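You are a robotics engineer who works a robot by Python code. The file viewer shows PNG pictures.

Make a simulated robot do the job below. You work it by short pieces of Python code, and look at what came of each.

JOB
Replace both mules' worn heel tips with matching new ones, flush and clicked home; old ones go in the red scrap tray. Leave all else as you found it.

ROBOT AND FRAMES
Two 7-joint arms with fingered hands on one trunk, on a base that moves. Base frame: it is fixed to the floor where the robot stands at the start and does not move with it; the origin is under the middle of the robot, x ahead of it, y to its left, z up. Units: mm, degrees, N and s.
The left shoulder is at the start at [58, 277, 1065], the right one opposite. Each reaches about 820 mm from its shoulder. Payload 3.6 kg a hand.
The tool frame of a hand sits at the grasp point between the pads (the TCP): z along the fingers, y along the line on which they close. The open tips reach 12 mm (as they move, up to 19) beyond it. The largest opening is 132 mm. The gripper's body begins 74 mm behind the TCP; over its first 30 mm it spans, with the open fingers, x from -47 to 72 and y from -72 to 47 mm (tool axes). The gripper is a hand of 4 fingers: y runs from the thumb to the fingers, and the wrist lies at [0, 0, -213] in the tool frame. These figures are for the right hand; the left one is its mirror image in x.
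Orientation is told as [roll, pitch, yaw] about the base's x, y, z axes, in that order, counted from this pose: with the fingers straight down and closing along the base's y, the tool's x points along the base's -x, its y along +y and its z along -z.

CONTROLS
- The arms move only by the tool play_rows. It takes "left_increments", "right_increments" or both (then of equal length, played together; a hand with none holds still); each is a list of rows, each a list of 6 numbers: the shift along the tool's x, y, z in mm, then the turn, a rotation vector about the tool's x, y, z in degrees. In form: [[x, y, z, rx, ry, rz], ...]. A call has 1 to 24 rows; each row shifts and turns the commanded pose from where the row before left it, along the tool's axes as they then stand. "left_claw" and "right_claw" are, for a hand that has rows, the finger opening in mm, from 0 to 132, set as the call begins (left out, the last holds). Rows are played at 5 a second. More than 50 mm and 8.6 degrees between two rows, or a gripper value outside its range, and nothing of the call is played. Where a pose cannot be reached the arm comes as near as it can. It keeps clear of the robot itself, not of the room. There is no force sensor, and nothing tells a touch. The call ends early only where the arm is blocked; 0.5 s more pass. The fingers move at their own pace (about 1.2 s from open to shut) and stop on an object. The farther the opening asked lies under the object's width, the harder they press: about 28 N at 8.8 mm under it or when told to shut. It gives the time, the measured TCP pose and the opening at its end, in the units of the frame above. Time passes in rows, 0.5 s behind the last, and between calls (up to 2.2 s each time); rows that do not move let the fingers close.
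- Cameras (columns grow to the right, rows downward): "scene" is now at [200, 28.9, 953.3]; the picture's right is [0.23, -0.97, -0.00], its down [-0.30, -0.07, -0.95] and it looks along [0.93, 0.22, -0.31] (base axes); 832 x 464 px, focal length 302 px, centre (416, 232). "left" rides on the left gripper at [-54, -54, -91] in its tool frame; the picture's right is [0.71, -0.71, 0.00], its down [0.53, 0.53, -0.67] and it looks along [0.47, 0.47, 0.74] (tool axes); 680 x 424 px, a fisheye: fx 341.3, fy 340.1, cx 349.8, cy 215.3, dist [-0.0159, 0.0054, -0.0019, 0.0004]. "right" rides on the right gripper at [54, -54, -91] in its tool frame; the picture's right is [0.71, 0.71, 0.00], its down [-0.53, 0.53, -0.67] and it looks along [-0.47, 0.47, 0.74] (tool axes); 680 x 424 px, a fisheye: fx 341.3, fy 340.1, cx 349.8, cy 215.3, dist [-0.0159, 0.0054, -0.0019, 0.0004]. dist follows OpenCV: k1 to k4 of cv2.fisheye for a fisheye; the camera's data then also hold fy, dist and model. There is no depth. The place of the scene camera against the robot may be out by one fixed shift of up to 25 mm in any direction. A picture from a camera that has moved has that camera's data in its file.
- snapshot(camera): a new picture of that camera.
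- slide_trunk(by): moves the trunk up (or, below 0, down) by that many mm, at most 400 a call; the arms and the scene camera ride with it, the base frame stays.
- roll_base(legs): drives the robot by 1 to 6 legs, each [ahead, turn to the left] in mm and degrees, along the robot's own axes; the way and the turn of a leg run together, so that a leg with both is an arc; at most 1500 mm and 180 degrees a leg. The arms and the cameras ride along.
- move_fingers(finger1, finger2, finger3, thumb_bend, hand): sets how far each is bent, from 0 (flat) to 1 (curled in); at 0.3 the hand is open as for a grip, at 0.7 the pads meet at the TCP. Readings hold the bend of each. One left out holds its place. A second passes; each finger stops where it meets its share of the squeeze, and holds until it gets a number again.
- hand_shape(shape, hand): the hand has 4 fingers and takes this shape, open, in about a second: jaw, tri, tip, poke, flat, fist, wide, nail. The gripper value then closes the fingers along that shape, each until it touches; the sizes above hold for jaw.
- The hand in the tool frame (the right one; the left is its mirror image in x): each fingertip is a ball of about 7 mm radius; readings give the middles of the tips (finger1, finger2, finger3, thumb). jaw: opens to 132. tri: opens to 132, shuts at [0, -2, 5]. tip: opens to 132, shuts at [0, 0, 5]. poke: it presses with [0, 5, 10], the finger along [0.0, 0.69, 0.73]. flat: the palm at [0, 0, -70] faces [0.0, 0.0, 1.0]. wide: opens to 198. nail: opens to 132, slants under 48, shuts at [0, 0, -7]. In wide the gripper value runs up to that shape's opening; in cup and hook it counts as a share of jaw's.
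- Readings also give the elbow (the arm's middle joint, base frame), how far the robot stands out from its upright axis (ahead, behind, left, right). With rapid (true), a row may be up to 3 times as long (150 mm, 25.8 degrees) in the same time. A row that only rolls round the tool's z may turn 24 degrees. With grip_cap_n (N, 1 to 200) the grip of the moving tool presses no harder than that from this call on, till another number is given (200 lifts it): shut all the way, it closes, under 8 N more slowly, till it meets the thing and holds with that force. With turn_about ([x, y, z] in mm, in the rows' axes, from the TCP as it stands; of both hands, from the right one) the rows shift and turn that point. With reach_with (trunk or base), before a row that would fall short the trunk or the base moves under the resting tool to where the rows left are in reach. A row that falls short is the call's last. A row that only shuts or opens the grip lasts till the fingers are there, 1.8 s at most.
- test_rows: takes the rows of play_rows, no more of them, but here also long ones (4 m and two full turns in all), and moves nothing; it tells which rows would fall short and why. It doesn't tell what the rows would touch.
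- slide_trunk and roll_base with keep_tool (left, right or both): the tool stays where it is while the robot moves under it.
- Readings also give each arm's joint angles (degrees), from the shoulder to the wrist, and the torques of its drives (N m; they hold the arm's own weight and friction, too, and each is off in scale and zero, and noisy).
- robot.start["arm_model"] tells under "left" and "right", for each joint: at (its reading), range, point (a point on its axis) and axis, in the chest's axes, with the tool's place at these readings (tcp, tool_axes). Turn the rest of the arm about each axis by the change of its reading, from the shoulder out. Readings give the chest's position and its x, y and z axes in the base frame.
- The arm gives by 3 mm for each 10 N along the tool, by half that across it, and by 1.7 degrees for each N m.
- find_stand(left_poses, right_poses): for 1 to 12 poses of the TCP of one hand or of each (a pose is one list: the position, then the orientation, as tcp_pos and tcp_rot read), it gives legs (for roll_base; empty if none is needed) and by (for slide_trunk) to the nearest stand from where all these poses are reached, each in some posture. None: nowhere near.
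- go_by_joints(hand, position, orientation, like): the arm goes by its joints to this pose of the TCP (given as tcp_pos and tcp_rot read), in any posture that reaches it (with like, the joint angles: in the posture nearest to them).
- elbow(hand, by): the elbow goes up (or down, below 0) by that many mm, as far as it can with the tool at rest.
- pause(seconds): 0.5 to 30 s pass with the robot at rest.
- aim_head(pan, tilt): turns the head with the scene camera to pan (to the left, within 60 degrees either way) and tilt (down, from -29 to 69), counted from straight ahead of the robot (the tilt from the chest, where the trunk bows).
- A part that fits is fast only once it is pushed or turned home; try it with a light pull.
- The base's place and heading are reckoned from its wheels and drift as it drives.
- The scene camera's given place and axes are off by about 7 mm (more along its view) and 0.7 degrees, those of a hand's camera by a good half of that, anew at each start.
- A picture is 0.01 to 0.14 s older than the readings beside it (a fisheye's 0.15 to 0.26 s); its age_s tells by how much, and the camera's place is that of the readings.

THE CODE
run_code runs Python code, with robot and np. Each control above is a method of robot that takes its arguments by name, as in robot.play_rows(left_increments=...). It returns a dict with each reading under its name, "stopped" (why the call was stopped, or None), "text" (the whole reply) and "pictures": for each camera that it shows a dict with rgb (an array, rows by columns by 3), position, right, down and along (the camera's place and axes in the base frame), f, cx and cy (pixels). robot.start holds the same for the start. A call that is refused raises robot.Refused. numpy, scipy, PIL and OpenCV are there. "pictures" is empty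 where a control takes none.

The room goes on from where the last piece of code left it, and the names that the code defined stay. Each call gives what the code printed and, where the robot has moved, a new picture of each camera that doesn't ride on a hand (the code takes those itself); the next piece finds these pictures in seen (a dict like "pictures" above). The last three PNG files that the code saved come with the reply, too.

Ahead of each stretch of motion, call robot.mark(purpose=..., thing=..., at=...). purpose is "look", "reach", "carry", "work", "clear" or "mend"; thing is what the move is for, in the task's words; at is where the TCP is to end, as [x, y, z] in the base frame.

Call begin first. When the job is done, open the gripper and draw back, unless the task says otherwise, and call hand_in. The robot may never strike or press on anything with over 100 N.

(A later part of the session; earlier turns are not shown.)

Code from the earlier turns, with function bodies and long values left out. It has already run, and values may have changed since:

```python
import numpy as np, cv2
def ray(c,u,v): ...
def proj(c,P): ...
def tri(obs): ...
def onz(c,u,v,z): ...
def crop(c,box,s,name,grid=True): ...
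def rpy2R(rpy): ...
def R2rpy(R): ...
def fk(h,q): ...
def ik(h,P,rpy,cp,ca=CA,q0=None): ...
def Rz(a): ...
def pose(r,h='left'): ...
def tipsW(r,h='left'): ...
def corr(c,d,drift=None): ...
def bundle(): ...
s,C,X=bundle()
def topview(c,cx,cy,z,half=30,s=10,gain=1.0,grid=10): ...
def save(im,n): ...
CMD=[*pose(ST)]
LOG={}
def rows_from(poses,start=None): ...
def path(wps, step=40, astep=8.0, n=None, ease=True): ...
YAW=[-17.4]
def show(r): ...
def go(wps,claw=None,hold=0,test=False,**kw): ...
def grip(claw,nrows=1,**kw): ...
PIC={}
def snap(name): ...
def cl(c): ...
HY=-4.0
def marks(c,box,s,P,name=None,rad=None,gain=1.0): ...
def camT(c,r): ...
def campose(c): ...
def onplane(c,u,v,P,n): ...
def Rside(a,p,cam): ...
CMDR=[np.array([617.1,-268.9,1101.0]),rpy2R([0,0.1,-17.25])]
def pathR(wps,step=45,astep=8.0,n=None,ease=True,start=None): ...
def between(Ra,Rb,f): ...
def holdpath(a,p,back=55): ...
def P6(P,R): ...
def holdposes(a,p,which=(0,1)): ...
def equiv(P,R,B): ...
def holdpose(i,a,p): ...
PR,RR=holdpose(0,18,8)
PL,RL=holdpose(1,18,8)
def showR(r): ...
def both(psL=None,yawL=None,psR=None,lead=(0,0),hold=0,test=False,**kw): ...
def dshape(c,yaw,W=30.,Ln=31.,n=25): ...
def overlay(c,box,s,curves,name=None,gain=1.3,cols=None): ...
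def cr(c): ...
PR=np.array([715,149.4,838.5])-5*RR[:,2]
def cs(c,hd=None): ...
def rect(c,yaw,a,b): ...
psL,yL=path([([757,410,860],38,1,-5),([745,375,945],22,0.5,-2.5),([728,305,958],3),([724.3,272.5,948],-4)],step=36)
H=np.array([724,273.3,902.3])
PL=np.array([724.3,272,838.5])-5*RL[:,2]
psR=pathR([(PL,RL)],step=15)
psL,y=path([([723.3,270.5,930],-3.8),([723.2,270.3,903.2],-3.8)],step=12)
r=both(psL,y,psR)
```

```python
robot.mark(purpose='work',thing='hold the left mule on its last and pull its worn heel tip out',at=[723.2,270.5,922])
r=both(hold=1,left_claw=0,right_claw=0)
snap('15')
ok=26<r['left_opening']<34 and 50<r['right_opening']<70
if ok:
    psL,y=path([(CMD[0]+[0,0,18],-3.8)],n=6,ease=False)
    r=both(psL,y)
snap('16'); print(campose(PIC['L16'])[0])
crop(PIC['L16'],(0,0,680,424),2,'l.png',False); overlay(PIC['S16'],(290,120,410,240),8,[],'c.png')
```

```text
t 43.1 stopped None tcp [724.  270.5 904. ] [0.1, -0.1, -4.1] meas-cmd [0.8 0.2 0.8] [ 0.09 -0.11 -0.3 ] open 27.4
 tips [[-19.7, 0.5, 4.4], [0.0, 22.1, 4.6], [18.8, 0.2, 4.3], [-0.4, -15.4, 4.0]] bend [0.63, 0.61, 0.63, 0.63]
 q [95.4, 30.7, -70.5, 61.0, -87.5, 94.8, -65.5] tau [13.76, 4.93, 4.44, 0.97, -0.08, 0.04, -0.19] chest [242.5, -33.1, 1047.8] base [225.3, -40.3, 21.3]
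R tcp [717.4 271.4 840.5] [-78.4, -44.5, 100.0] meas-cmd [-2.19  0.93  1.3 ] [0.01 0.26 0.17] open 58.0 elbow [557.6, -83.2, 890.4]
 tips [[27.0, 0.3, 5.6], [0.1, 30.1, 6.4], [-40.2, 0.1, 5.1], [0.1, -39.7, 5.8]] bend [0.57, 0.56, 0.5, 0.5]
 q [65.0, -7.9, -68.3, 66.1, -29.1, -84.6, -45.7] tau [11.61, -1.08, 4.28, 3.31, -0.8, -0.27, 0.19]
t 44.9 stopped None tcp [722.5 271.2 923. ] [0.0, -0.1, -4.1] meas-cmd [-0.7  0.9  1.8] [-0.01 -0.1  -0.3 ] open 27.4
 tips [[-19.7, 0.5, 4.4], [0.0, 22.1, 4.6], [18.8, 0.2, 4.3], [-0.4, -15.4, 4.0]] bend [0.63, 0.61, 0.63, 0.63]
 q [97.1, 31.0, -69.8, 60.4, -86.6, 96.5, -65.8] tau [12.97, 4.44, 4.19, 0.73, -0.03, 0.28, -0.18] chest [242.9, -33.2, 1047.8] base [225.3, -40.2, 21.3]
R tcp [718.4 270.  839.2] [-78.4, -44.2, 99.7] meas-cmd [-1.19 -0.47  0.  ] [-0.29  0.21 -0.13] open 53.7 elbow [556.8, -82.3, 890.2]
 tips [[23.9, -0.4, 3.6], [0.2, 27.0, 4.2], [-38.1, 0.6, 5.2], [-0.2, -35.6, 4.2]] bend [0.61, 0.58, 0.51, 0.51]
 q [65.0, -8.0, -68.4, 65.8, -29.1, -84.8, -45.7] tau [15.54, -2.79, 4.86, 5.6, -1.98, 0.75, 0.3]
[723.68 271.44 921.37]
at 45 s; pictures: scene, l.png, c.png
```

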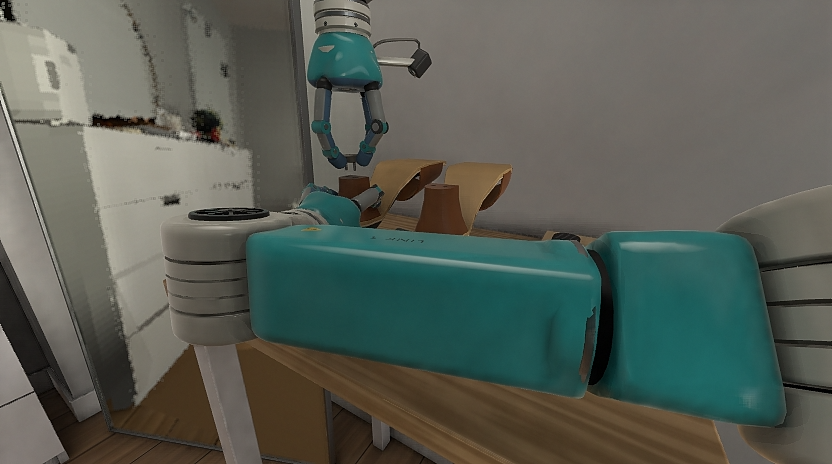

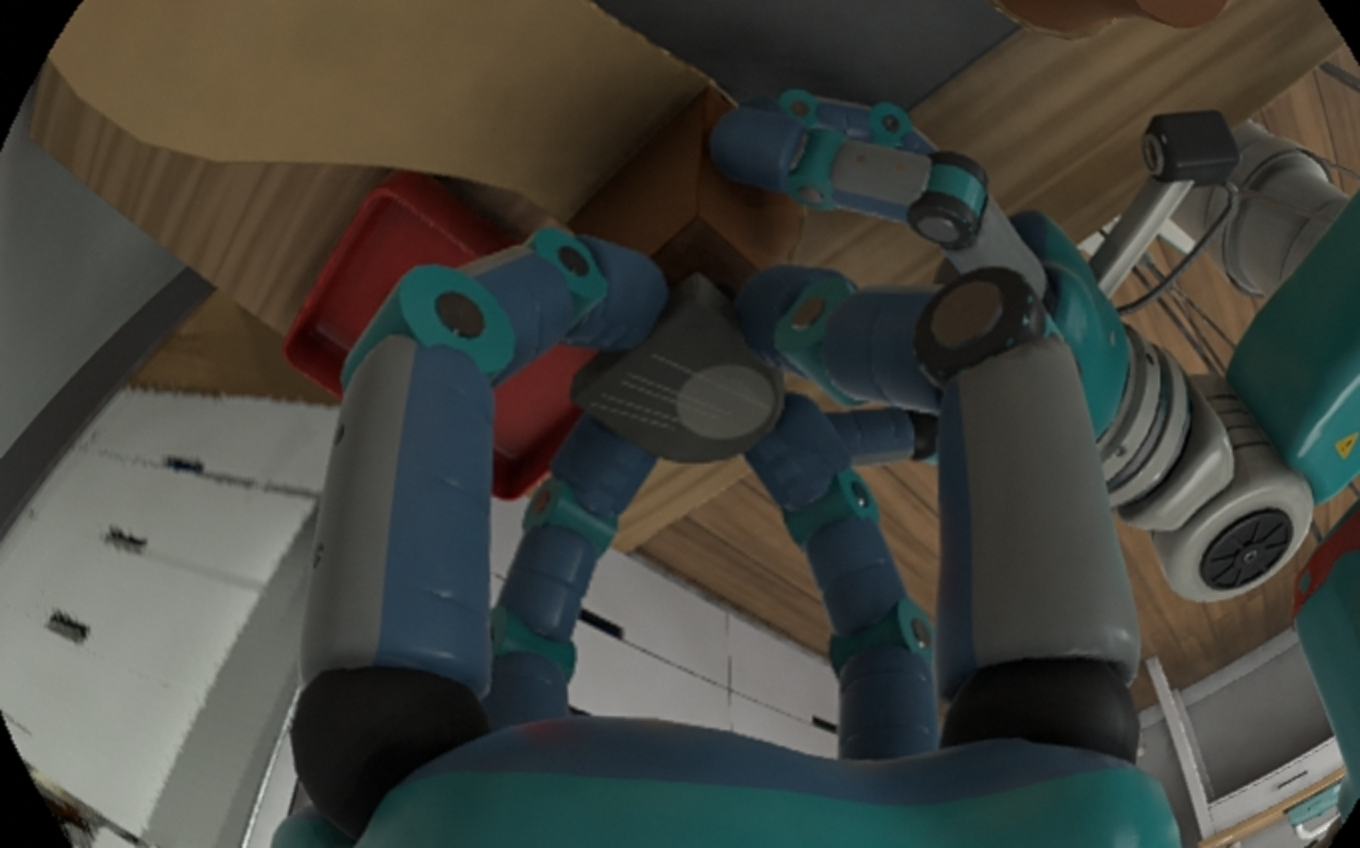

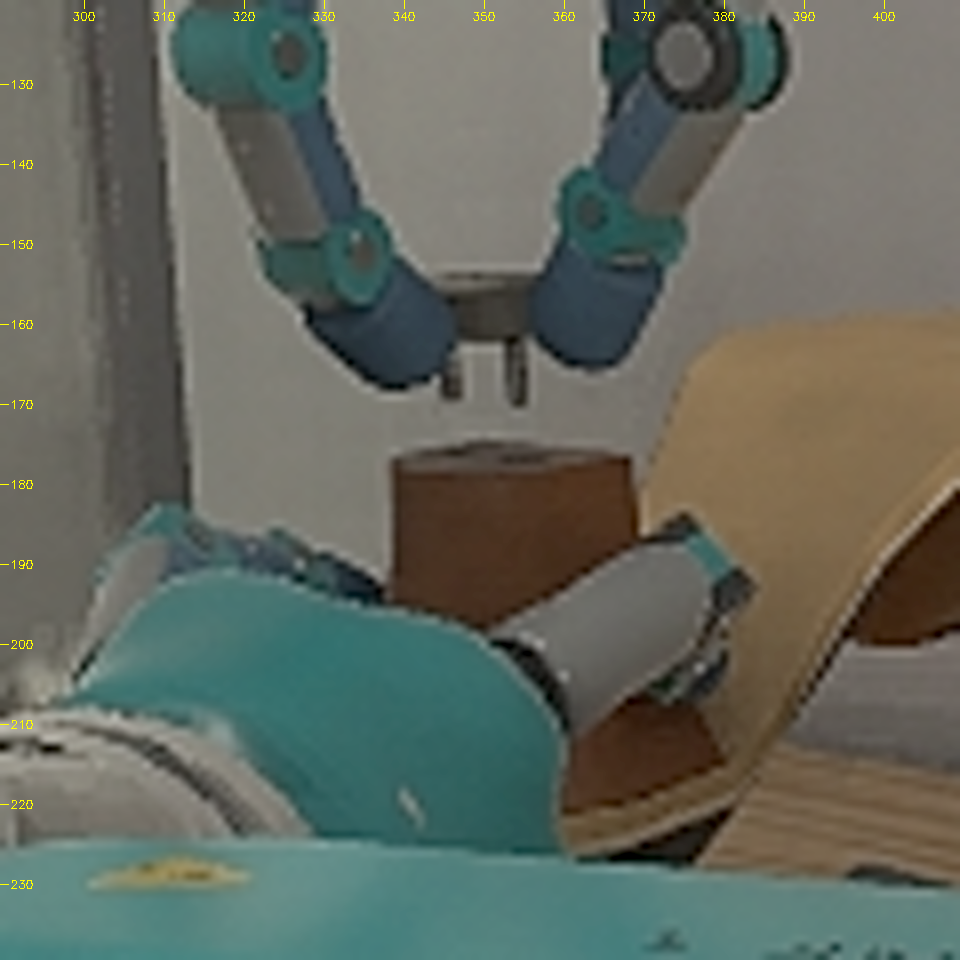

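```python
print('rack',onz(C['R1'],33,112,0),onz(C['R1'],125,38,400),onz(C['R1'],45,5,700))
def rob(x,y,z):
    b=LOG['last']['robot x, y, heading']; return np.array([b[0],b[1],0])+Rz(b[2])@[x,y,z]
robot.mark(purpose='carry',thing='worn heel tip to the red scrap tray',at=[713,413,786])
psL,yL=path([([722,285,948],0),([716,385,930],32),([713,412,860],40),([713,412,785],41)],step=36)
psR=pathR([(PL-58*RL[:,2],RL),(np.array([628,150,862.]),Rside(22,8,-90)),(rob(415,-140,890),Rside(30,8,-90))],step=30)
print(psR[-1][0],[p.round(0).tolist() for p,_ in psR]); print([p.round(0).tolist() for p,_ in psL])
both(psL,yL,psR,lead=(0,3),test=True)
```

```text
rack [ 1625.08 -1583.76     0.  ] [ 903.37 -775.67  400.  ] [ 748.2  -806.15  700.  ]
[662.81 -19.89 890.  ] [[703.0, 268.0, 841.0], [675.0, 259.0, 845.0], [658.0, 245.0, 849.0], [644.0, 221.0, 853.0], [634.0, 191.0, 857.0], [628.0, 160.0, 860.0], [628.0, 133.0, 865.0], [629.0, 105.0, 869.0], [632.0, 78.0, 873.0], [637.0, 50.0, 878.0], [645.0, 22.0, 883.0], [656.0, -6.0, 888.0], [663.0, -20.0, 890.0]]
[[723.0, 278.0, 940.0], [721.0, 296.0, 948.0], [720.0, 320.0, 946.0], [719.0, 345.0, 942.0], [717.0, 369.0, 936.0], [716.0, 387.0, 929.0], [714.0, 402.0, 903.0], [713.0, 412.0, 866.0], [713.0, 412.0, 834.0], [713.0, 412.0, 802.0], [713.0, 412.0, 785.0]]
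16 right hand would fall short: row 16 (row 16: the arm would meet the robot's body; short by 12.0 mm and 1.0 degrees; the last pose is in reach with the trunk moved by 50.0 mm; with reach_with the robot looks for a place from which the rows are in reach)
left fingertips at the last pose, as now bent (base frame): [[728.0, 426.0, 780.0], [700.0, 430.0, 780.0], [700.0, 401.0, 781.0], [724.0, 401.0, 781.0]]
right fingertips at the last pose, as now bent (base frame): [[671.0, -33.0, 874.0], [653.0, -3.0, 871.0], [656.0, 7.0, 917.0], [680.0, -38.0, 915.0]]
at 45 s; pictures: scene
```

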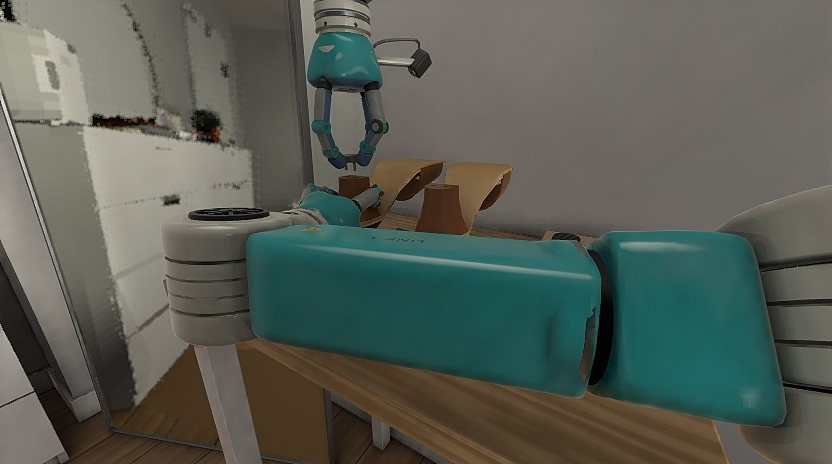

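```python
psR=pathR([(PL-58*RL[:,2],RL),(np.array([640,165,872.]),Rside(24,10,-90)),(rob(470,-170,945),Rside(32,16,-90))],step=30)
print([p.round(0).tolist() for p,_ in psR])
t=robot.test_rows(right_increments=rows_from(psR,CMDR))['text']; print(t)
q=np.array(LOG['last']['right_joint angles']); cp=np.array(LOG['last']['chest position']); ca=np.array(LOG['last']['chest axes']).T
for P,R in psR:
    q,e,el=ik('right',P,R2rpy(R),cp,ca,q); print(q.round(0),round(e,1),el.round(0))
```

```text
[[703.0, 268.0, 841.0], [674.0, 259.0, 845.0], [659.0, 244.0, 850.0], [649.0, 219.0, 857.0], [642.0, 188.0, 865.0], [640.0, 159.0, 874.0], [642.0, 133.0, 882.0], [646.0, 108.0, 891.0], [653.0, 82.0, 900.0], [663.0, 57.0, 909.0], [676.0, 33.0, 919.0], [693.0, 8.0, 929.0], [713.0, -16.0, 940.0], [725.0, -28.0, 945.0]]
right hand would fall short: row 13, 14 (row 13: the arm would meet the robot's body; short by 16.0 mm and 1.0 degrees; the last pose is in reach with the trunk moved by -50.0 mm; with reach_with the robot looks for a place from which the rows are in reach)
right fingertips at the last pose, as now bent (base frame): [[732.0, -42.0, 929.0], [712.0, -13.0, 926.0], [720.0, 1.0, 970.0], [746.0, -44.0, 968.0]]
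[ 67.  -8. -73.  67. -26. -88. -43.] 0.0 [560. -79. 898.]
[ 61.  -9. -69.  73. -33. -91. -49.] 0.0 [544. -87. 873.]
[ 54.  -9. -66.  80. -40. -92. -55.] 0.0 [ 531. -100.  849.]
[ 46.  -8. -63.  90. -46. -90. -64.] 0.0 [ 517. -127.  819.]
[ 38.  -5. -60. 101. -48. -87. -72.] 0.0 [ 502. -157.  794.]
[ 33.  -2. -58. 110. -48. -86. -79.] 0.0 [ 491. -181.  779.]
[ 29.  -0. -56. 118. -46. -84. -85.] 0.0 [ 483. -201.  769.]
[ 26.   2. -53. 124. -44. -84. -90.] 0.0 [ 478. -219.  762.]
[ 24.   4. -50. 130. -40. -83. -95.] 0.0 [ 476. -236.  758.]
[ 23.   7. -45. 135. -34. -83. -99.] 0.0 [ 478. -252.  756.]
[  22.   10.  -40.  140.  -27.  -84. -103.] 0.0 [ 486. -268.  758.]
[  23.   14.  -34.  143.  -19.  -85. -104.] 0.0 [ 502. -287.  764.]
[  16.   -3.  -18.  144.  -12.  -81. -129.] 0.0 [ 435. -228.  748.]
[  15.  -16.   -8.  144.   -8.  -81. -146.] 0.1 [ 402. -173.  758.]
at 45 s; pictures: scene
```

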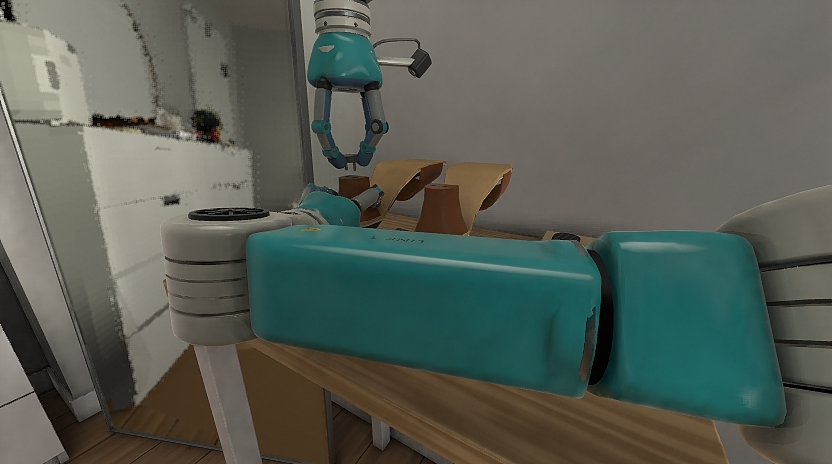

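```python
psR=pathR([(PL-58*RL[:,2],RL),(np.array([641,175,866.]),Rside(21,9,-90)),(np.array([652,75,888.]),Rside(24,12,-90))],step=28)
t=robot.test_rows(right_increments=rows_from(psR,CMDR))['text']; print(t)
if t.startswith('every'):
    r=both(psL,yL,psR,lead=(0,3),right_claw=96)
    snap('17'); print(campose(PIC['L17'])[0])
    crop(PIC['L17'],(0,0,680,424),1.5,'l.png',False); crop(PIC['R17'],(0,0,680,424),1.5,'r.png',False)
```

```text
every row is in reach
right fingertips at the last pose, as now bent (base frame): [[658.0, 60.0, 872.0], [643.0, 92.0, 869.0], [649.0, 103.0, 914.0], [669.0, 56.0, 912.0]]
t 48.0 stopped None tcp [713. 414. 785.] [0.1, -0.1, 40.8] meas-cmd [0. 2. 0.] [ 0.14 -0.01 -0.2 ] open 27.3
 tips [[-19.7, 0.5, 4.4], [0.0, 22.1, 4.6], [18.8, 0.2, 4.3], [-0.4, -15.4, 4.0]] bend [0.63, 0.61, 0.63, 0.63]
 q [82.5, 37.8, -74.0, 52.6, -91.5, 83.6, -39.6] tau [12.98, 5.45, 3.89, 1.26, -0.08, 0.22, -0.14] chest [242.3, -33.3, 1047.8] base [225.3, -40.2, 21.3]
R tcp [649.5  73.3 890.1] [-73.1, -43.8, 102.4] meas-cmd [-2.5 -1.7  2.1] [0.01 0.13 0.26] open 96.4 elbow [573.4, -242.5, 811.4]
 tips [[54.2, 0.5, 5.0], [0.3, 55.4, 4.5], [-55.6, 0.1, 5.5], [0.3, -54.0, 6.1]] bend [0.41, 0.41, 0.41, 0.41]
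 q [41.5, 16.5, -63.4, 130.3, -35.0, -101.4, -73.5] tau [8.87, -0.68, 3.43, 3.66, -0.59, 0.18, 0.22]
[711.91 412.27 785.95]
at 48 s; pictures: scene, l.png, r.png
```

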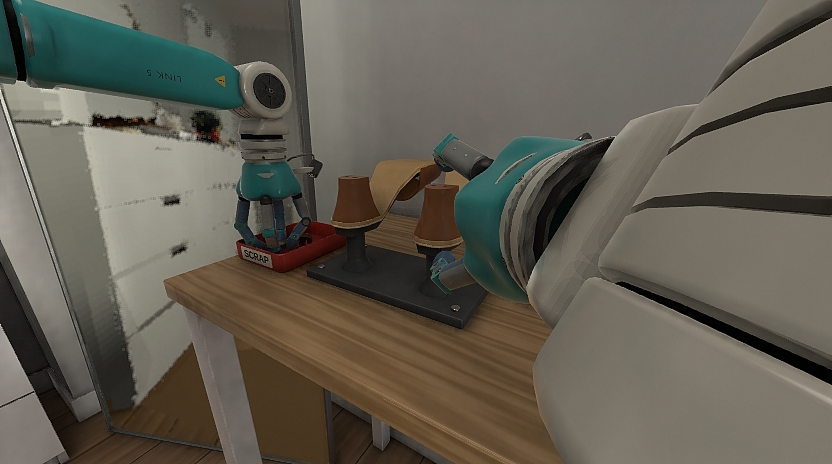

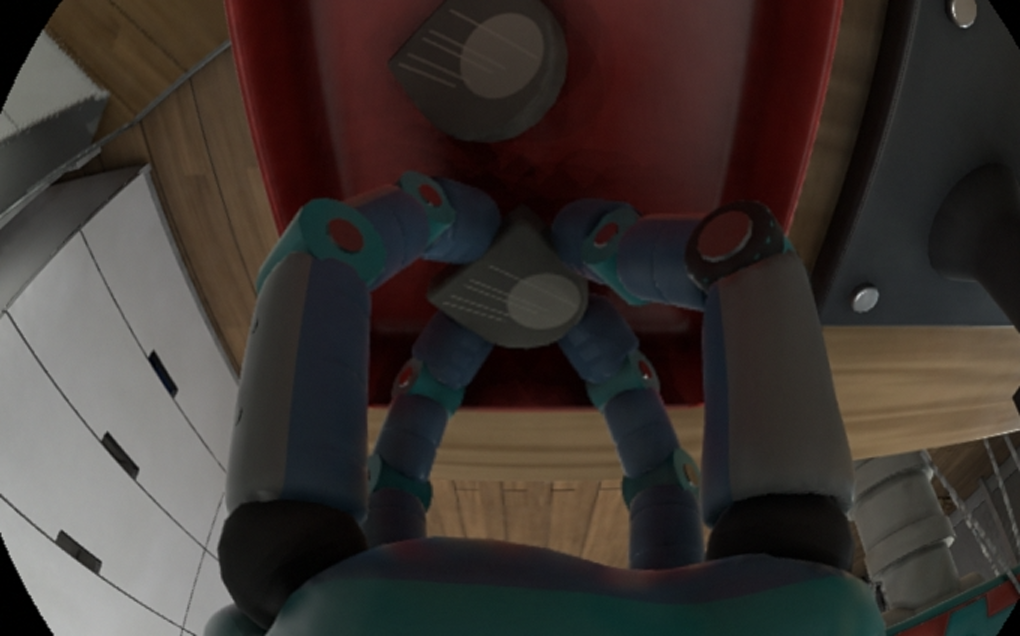

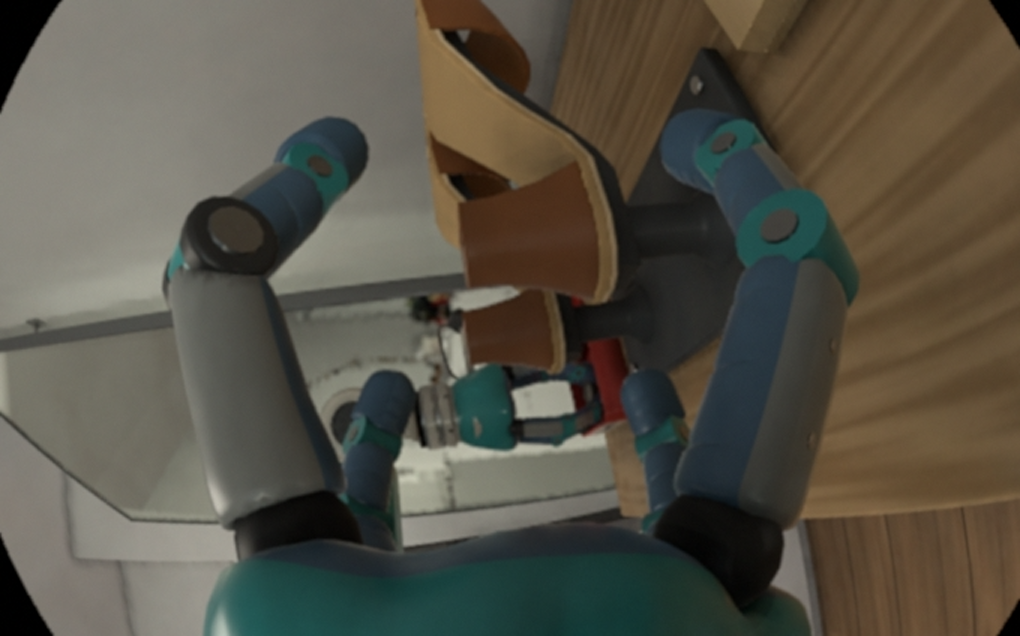

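```python
robot.mark(purpose='clear',thing='worn heel tip in the scrap tray',at=[708,390,965])
psL,yL=path([([713,411,850],41),([707,388,965],37)],step=36)
r=both(psL,yL,lead=(3,0),left_claw=48)
snap('18')
robot.mark(purpose='reach',thing='new heel tip, middle size',at=[863,23,965])
r=robot.roll_base(legs=[[0,-38.7]]); print(r['stopped']); 
r=robot.aim_head(pan=45,tilt=15); LOG['last']=r; show(r); showR(r)
snap('19'); print(campose(PIC['L19'])[0])
crop(PIC['L18'],(0,0,680,424),1.5,'a.png',False);crop(PIC['L19'],(0,0,680,424),2,'l.png',False); crop(PIC['R19'],(0,0,680,424),1.5,'r.png',False)
```

```text
t 51.1 stopped None tcp [707.7 387.6 964.9] [0.1, 0.0, 36.6] meas-cmd [ 0.7 -0.4 -0.1] [ 0.08  0.06 -0.4 ] open 48.3
 tips [[-30.9, 0.1, 6.2], [0.1, 31.6, 4.9], [30.3, -0.2, 5.3], [0.0, -30.5, 4.9]] bend [0.55, 0.56, 0.56, 0.56]
 q [98.3, 41.4, -69.8, 54.4, -85.2, 100.6, -40.2] tau [11.66, 5.11, 3.92, 0.63, -0.22, 0.05, -0.17] chest [242.4, -33.5, 1047.7] base [225.3, -40.3, 21.3]
R tcp [649.3  73.3 889.6] [-73.2, -43.8, 102.4] meas-cmd [-2.7 -1.7  1.6] [0.03 0.06 0.19] open 96.4 elbow [569.7, -248.9, 810.7]
 tips [[54.2, 0.5, 5.0], [0.3, 55.4, 4.5], [-55.6, 0.1, 5.5], [0.3, -54.0, 6.1]] bend [0.41, 0.41, 0.41, 0.41]
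 q [41.5, 16.4, -63.5, 130.2, -35.2, -101.4, -73.4] tau [7.98, -0.02, 3.67, 4.11, -0.5, 0.22, 0.13]
None
t 55.4 stopped None tcp [876.7  28.5 964.3] [0.1, 0.0, -1.6] meas-cmd [ 169.7 -359.5   -0.7] [  0.1    0.03 -38.6 ] open 48.3
 tips [[-30.9, 0.1, 6.2], [0.1, 31.6, 4.9], [30.3, -0.2, 5.3], [0.0, -30.5, 4.9]] bend [0.55, 0.56, 0.56, 0.56]
 q [98.3, 41.2, -69.8, 54.2, -85.2, 100.6, -40.0] tau [12.17, 4.55, 3.69, 0.64, -0.11, 0.17, -0.16] chest [246.6, -10.2, 1046.9] base [227.2, -4.6, -17.3]
R tcp [ 633.4 -181.9  890.1] [-73.2, -43.7, 63.8] meas-cmd [ -18.6 -256.9    2.1] [ -0.06   0.06 -38.41] open 96.4 elbow [376.5, -384.5, 811.4]
 tips [[54.2, 0.5, 5.0], [0.3, 55.4, 4.5], [-55.6, 0.1, 5.5], [0.3, -54.0, 6.1]] bend [0.41, 0.41, 0.41, 0.41]
 q [41.4, 16.6, -63.4, 130.4, -35.2, -101.4, -73.4] tau [8.28, 0.13, 3.49, 3.97, -0.54, 0.28, 0.18]
[875.94  26.52 962.77]
at 55 s; pictures: scene, a.png, l.png, r.png
```

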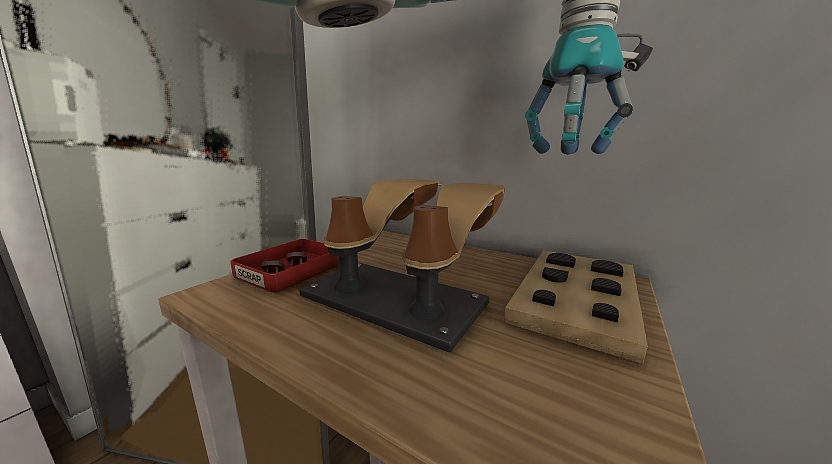

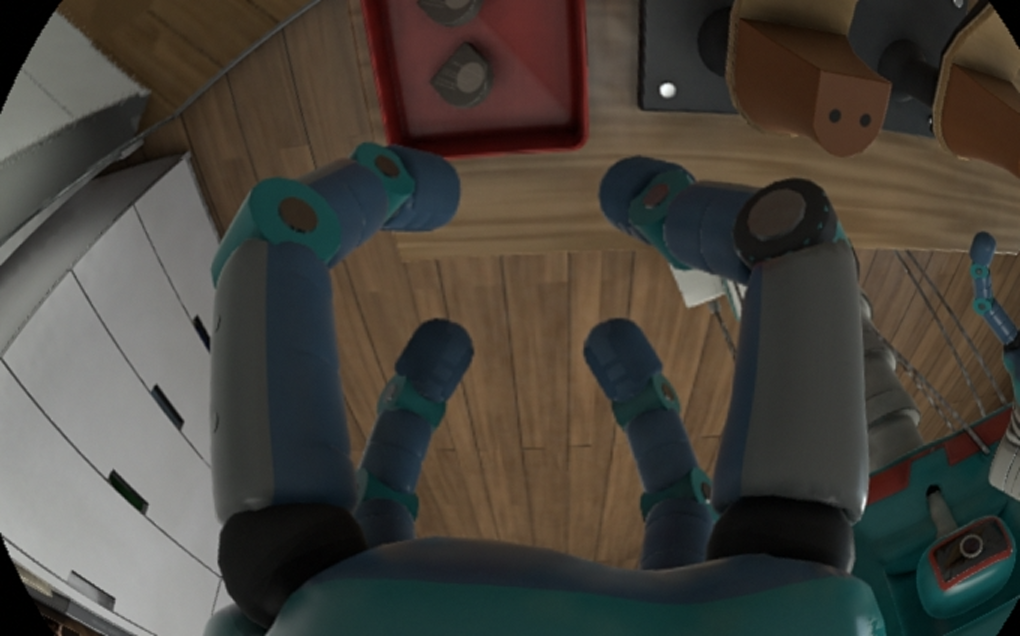

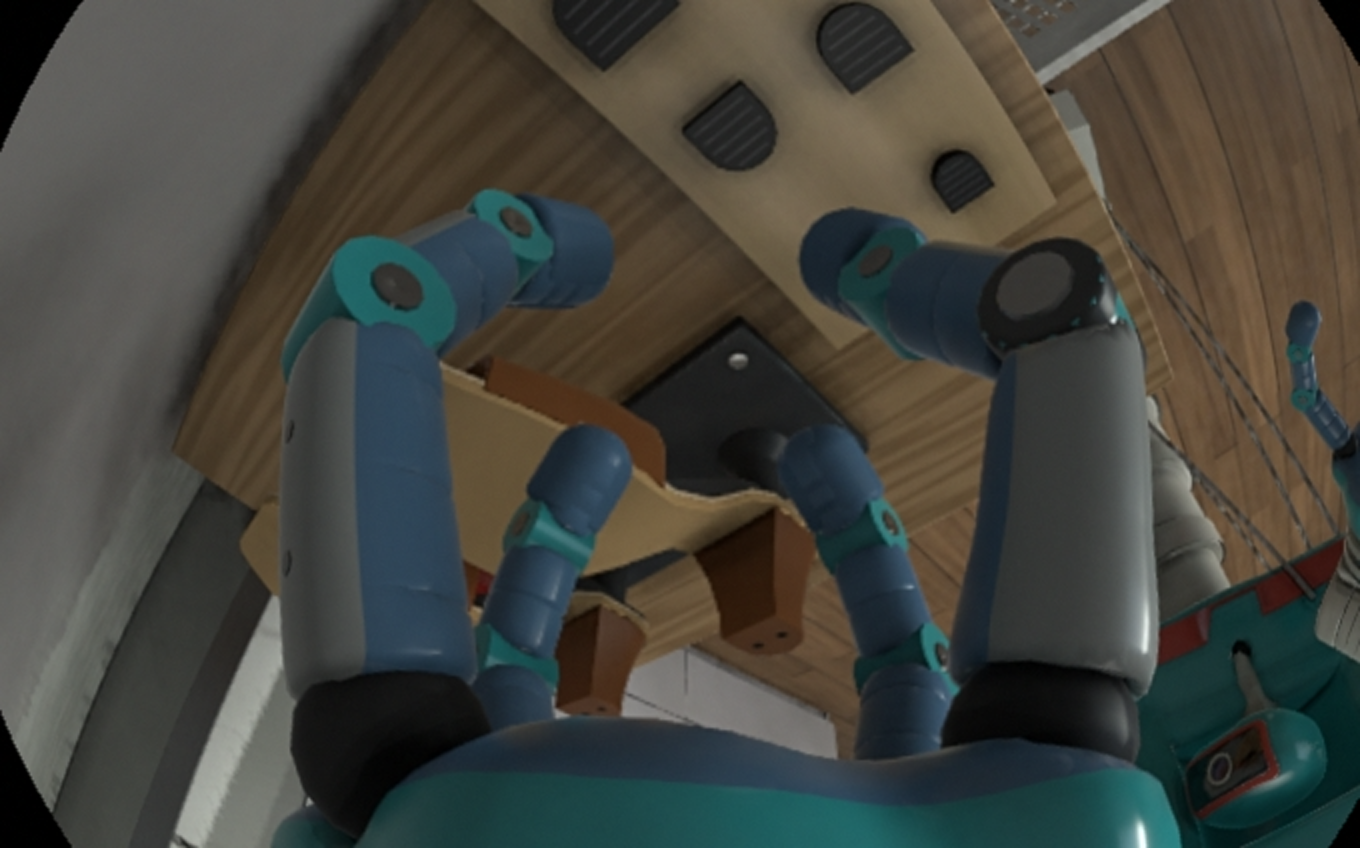

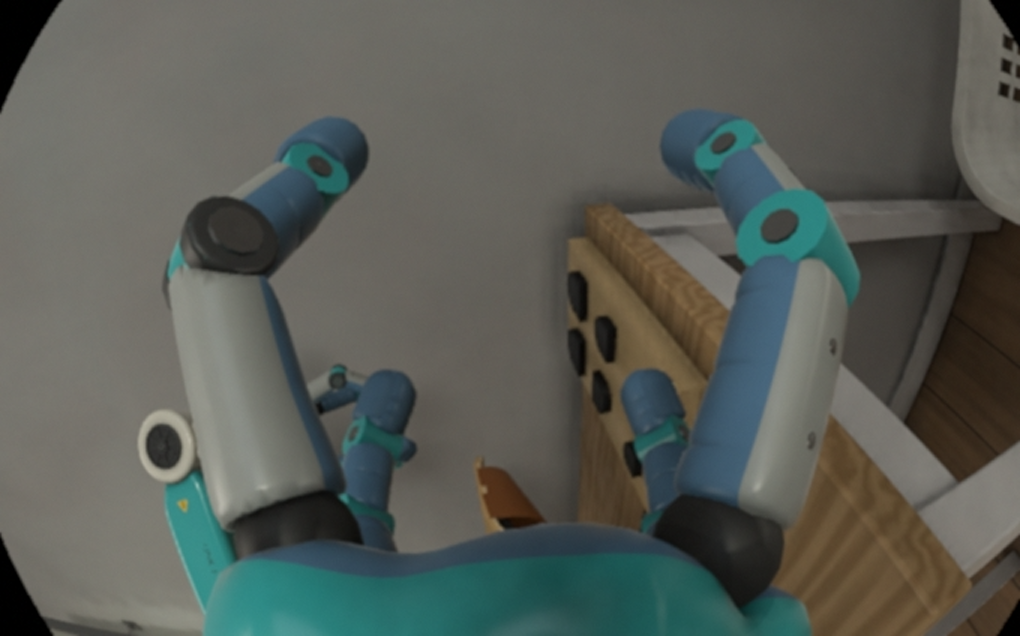

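```python
r=LOG['last']
CMD[0]=(campose(PIC['L19'])[0]+pose(r)[0])/2-[0.3,0.3,0]; CMD[1]=rpy2R([0,0,-1.3]); YAW[0]=-1.3
CMDR[0],CMDR[1]=pose(r,'right')
L19=cl(PIC['L19']); S19=cs(PIC['S19'])
save(np.hstack([topview(L19,863,22,789.3,half=25,s=14,gain=1.8,grid=5),topview(L19,853,-38,789.3,half=25,s=14,gain=1.8,grid=5)]),'a.png')
save(topview(L19,840,130,900,half=130,s=3,gain=1.2,grid=20),'b.png')
ML=np.array([863,22.5,789.3]); MR=np.array([853,-38,789.3])
overlay(S19,(500,240,660,340),9,[dshape(ML,-2,31,31),dshape(ML-[0,0,8],-2,31,31),dshape(MR,177,31,31),dshape(MR-[0,0,8],177,31,31)],'c.png')
print(tri([(L19,368.5,180),(S19,444,329.5)]),tri([(L19,368.5,180),(S19,477,296)]))
```

```text
(array([744.92, 137.35, 725.54]), [4.780738564499656, 4.7807385644995755]) (array([772.12, 108.92, 772.23]), [0.5738170952017096, 0.5738170952017521])
at 55 s; pictures: a.png, b.png, c.png
```

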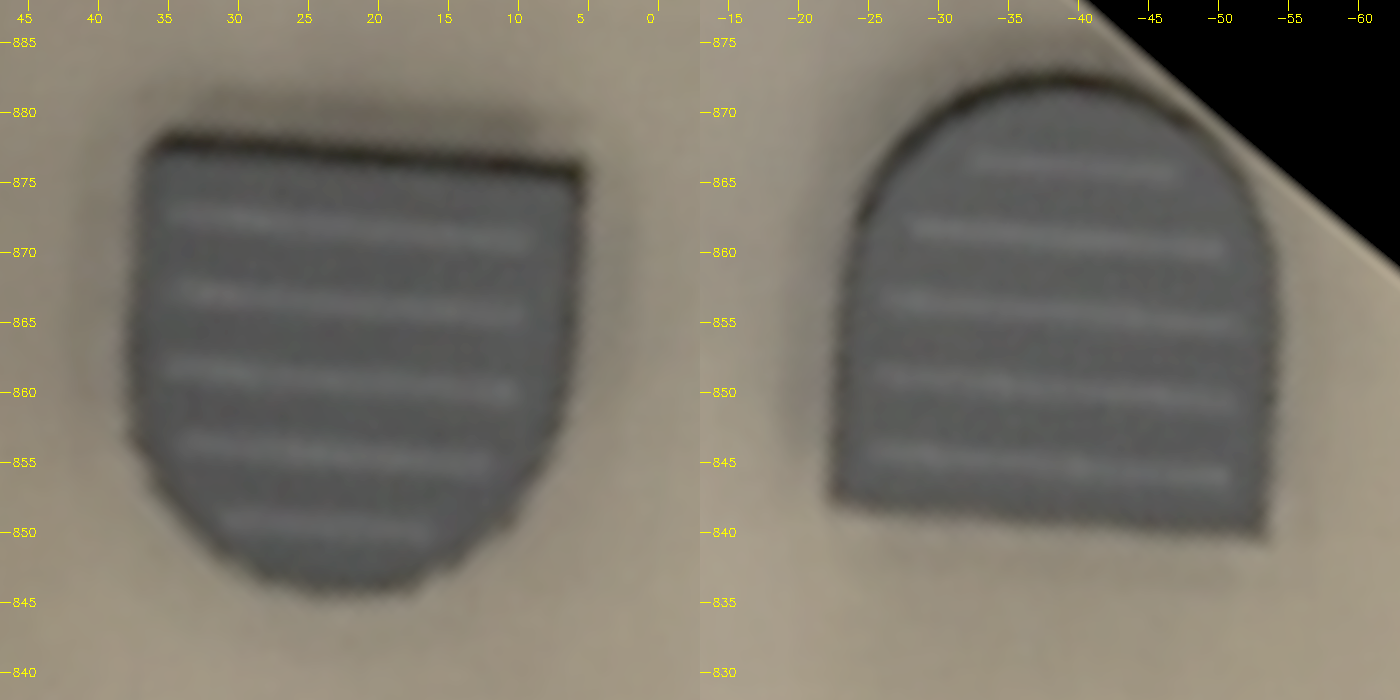

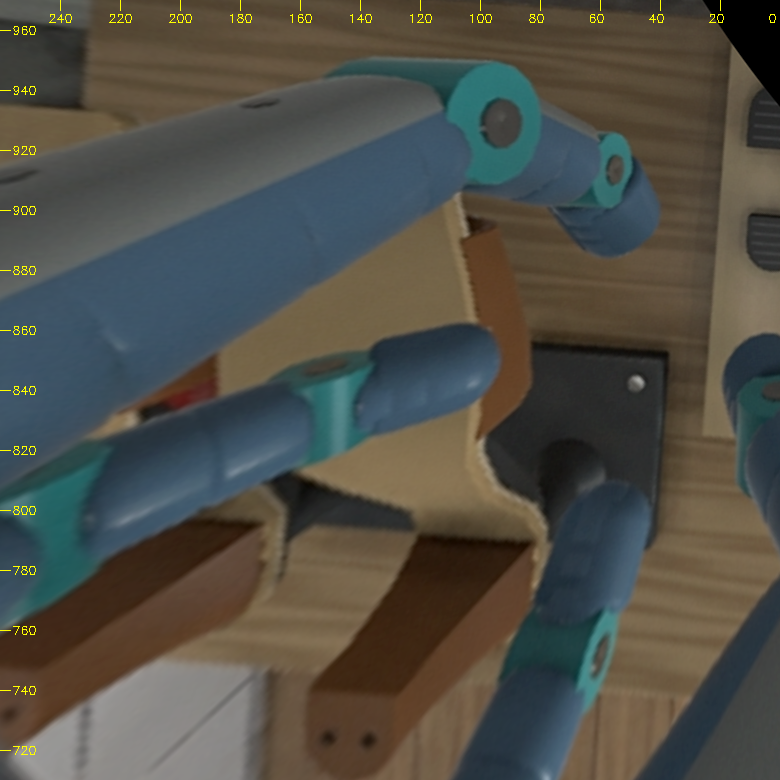

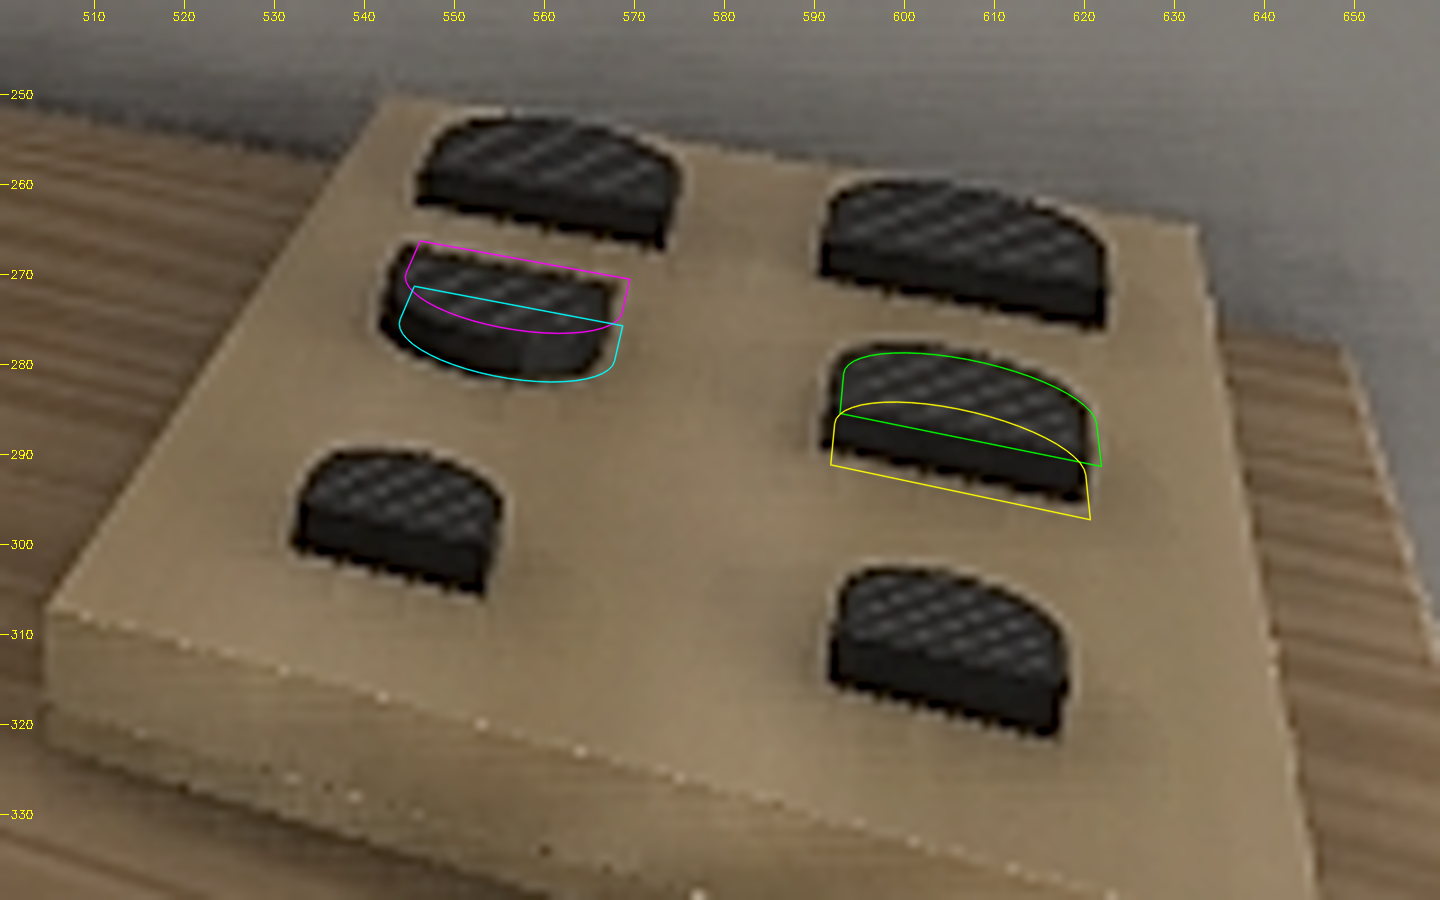

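```python
robot.mark(purpose='reach',thing='new heel tip, middle size',at=[861,22,793.5])
psL,yL=path([([862,21.5,860],-4),([860.6,21.6,800],-4)],step=30)
both(psL,yL,test=True)
r=go([([862,21.5,860],-4),([860.6,21.6,800],-4)],step=30)
snap('20'); print(campose(PIC['L20'])[0])
L20=cl(PIC['L20']); S20=cs(PIC['S20'])
overlay(PIC['L20'],(250,80,450,270),6,[],'a.png',gain=1.6)
marks(S20,(510,230,610,310),12,tipsW(r),'b.png',7,gain=1.3)
save(topview(L20,861,22,789.3,half=25,s=14,gain=1.8,grid=5),'c.png')
```

```text
6 every row is in reach
left fingertips at the last pose, as now bent (base frame): [[892.0, 19.0, 796.0], [863.0, 53.0, 796.0], [831.0, 24.0, 796.0], [858.0, -8.0, 796.0]]
t 57.1 stopped None tcp [858.5  22.1 799.9] [0.3, 0.1, -4.3] meas-cmd [-2.1  0.5 -0.1] [ 0.31  0.08 -0.3 ] open 48.3
 tips [[-30.9, 0.1, 6.2], [0.1, 31.6, 4.9], [30.3, -0.2, 5.3], [0.0, -30.5, 4.9]] bend [0.55, 0.56, 0.56, 0.56]
 q [83.4, 39.9, -73.8, 64.2, -91.5, 85.2, -36.3] tau [12.27, 5.29, 4.73, 1.22, -0.15, 0.14, -0.11] chest [246.4, -10.2, 1047.0] base [227.1, -4.6, -17.3]
[857.76  20.25 800.48]
at 57 s; pictures: scene, a.png, b.png, c.png
```

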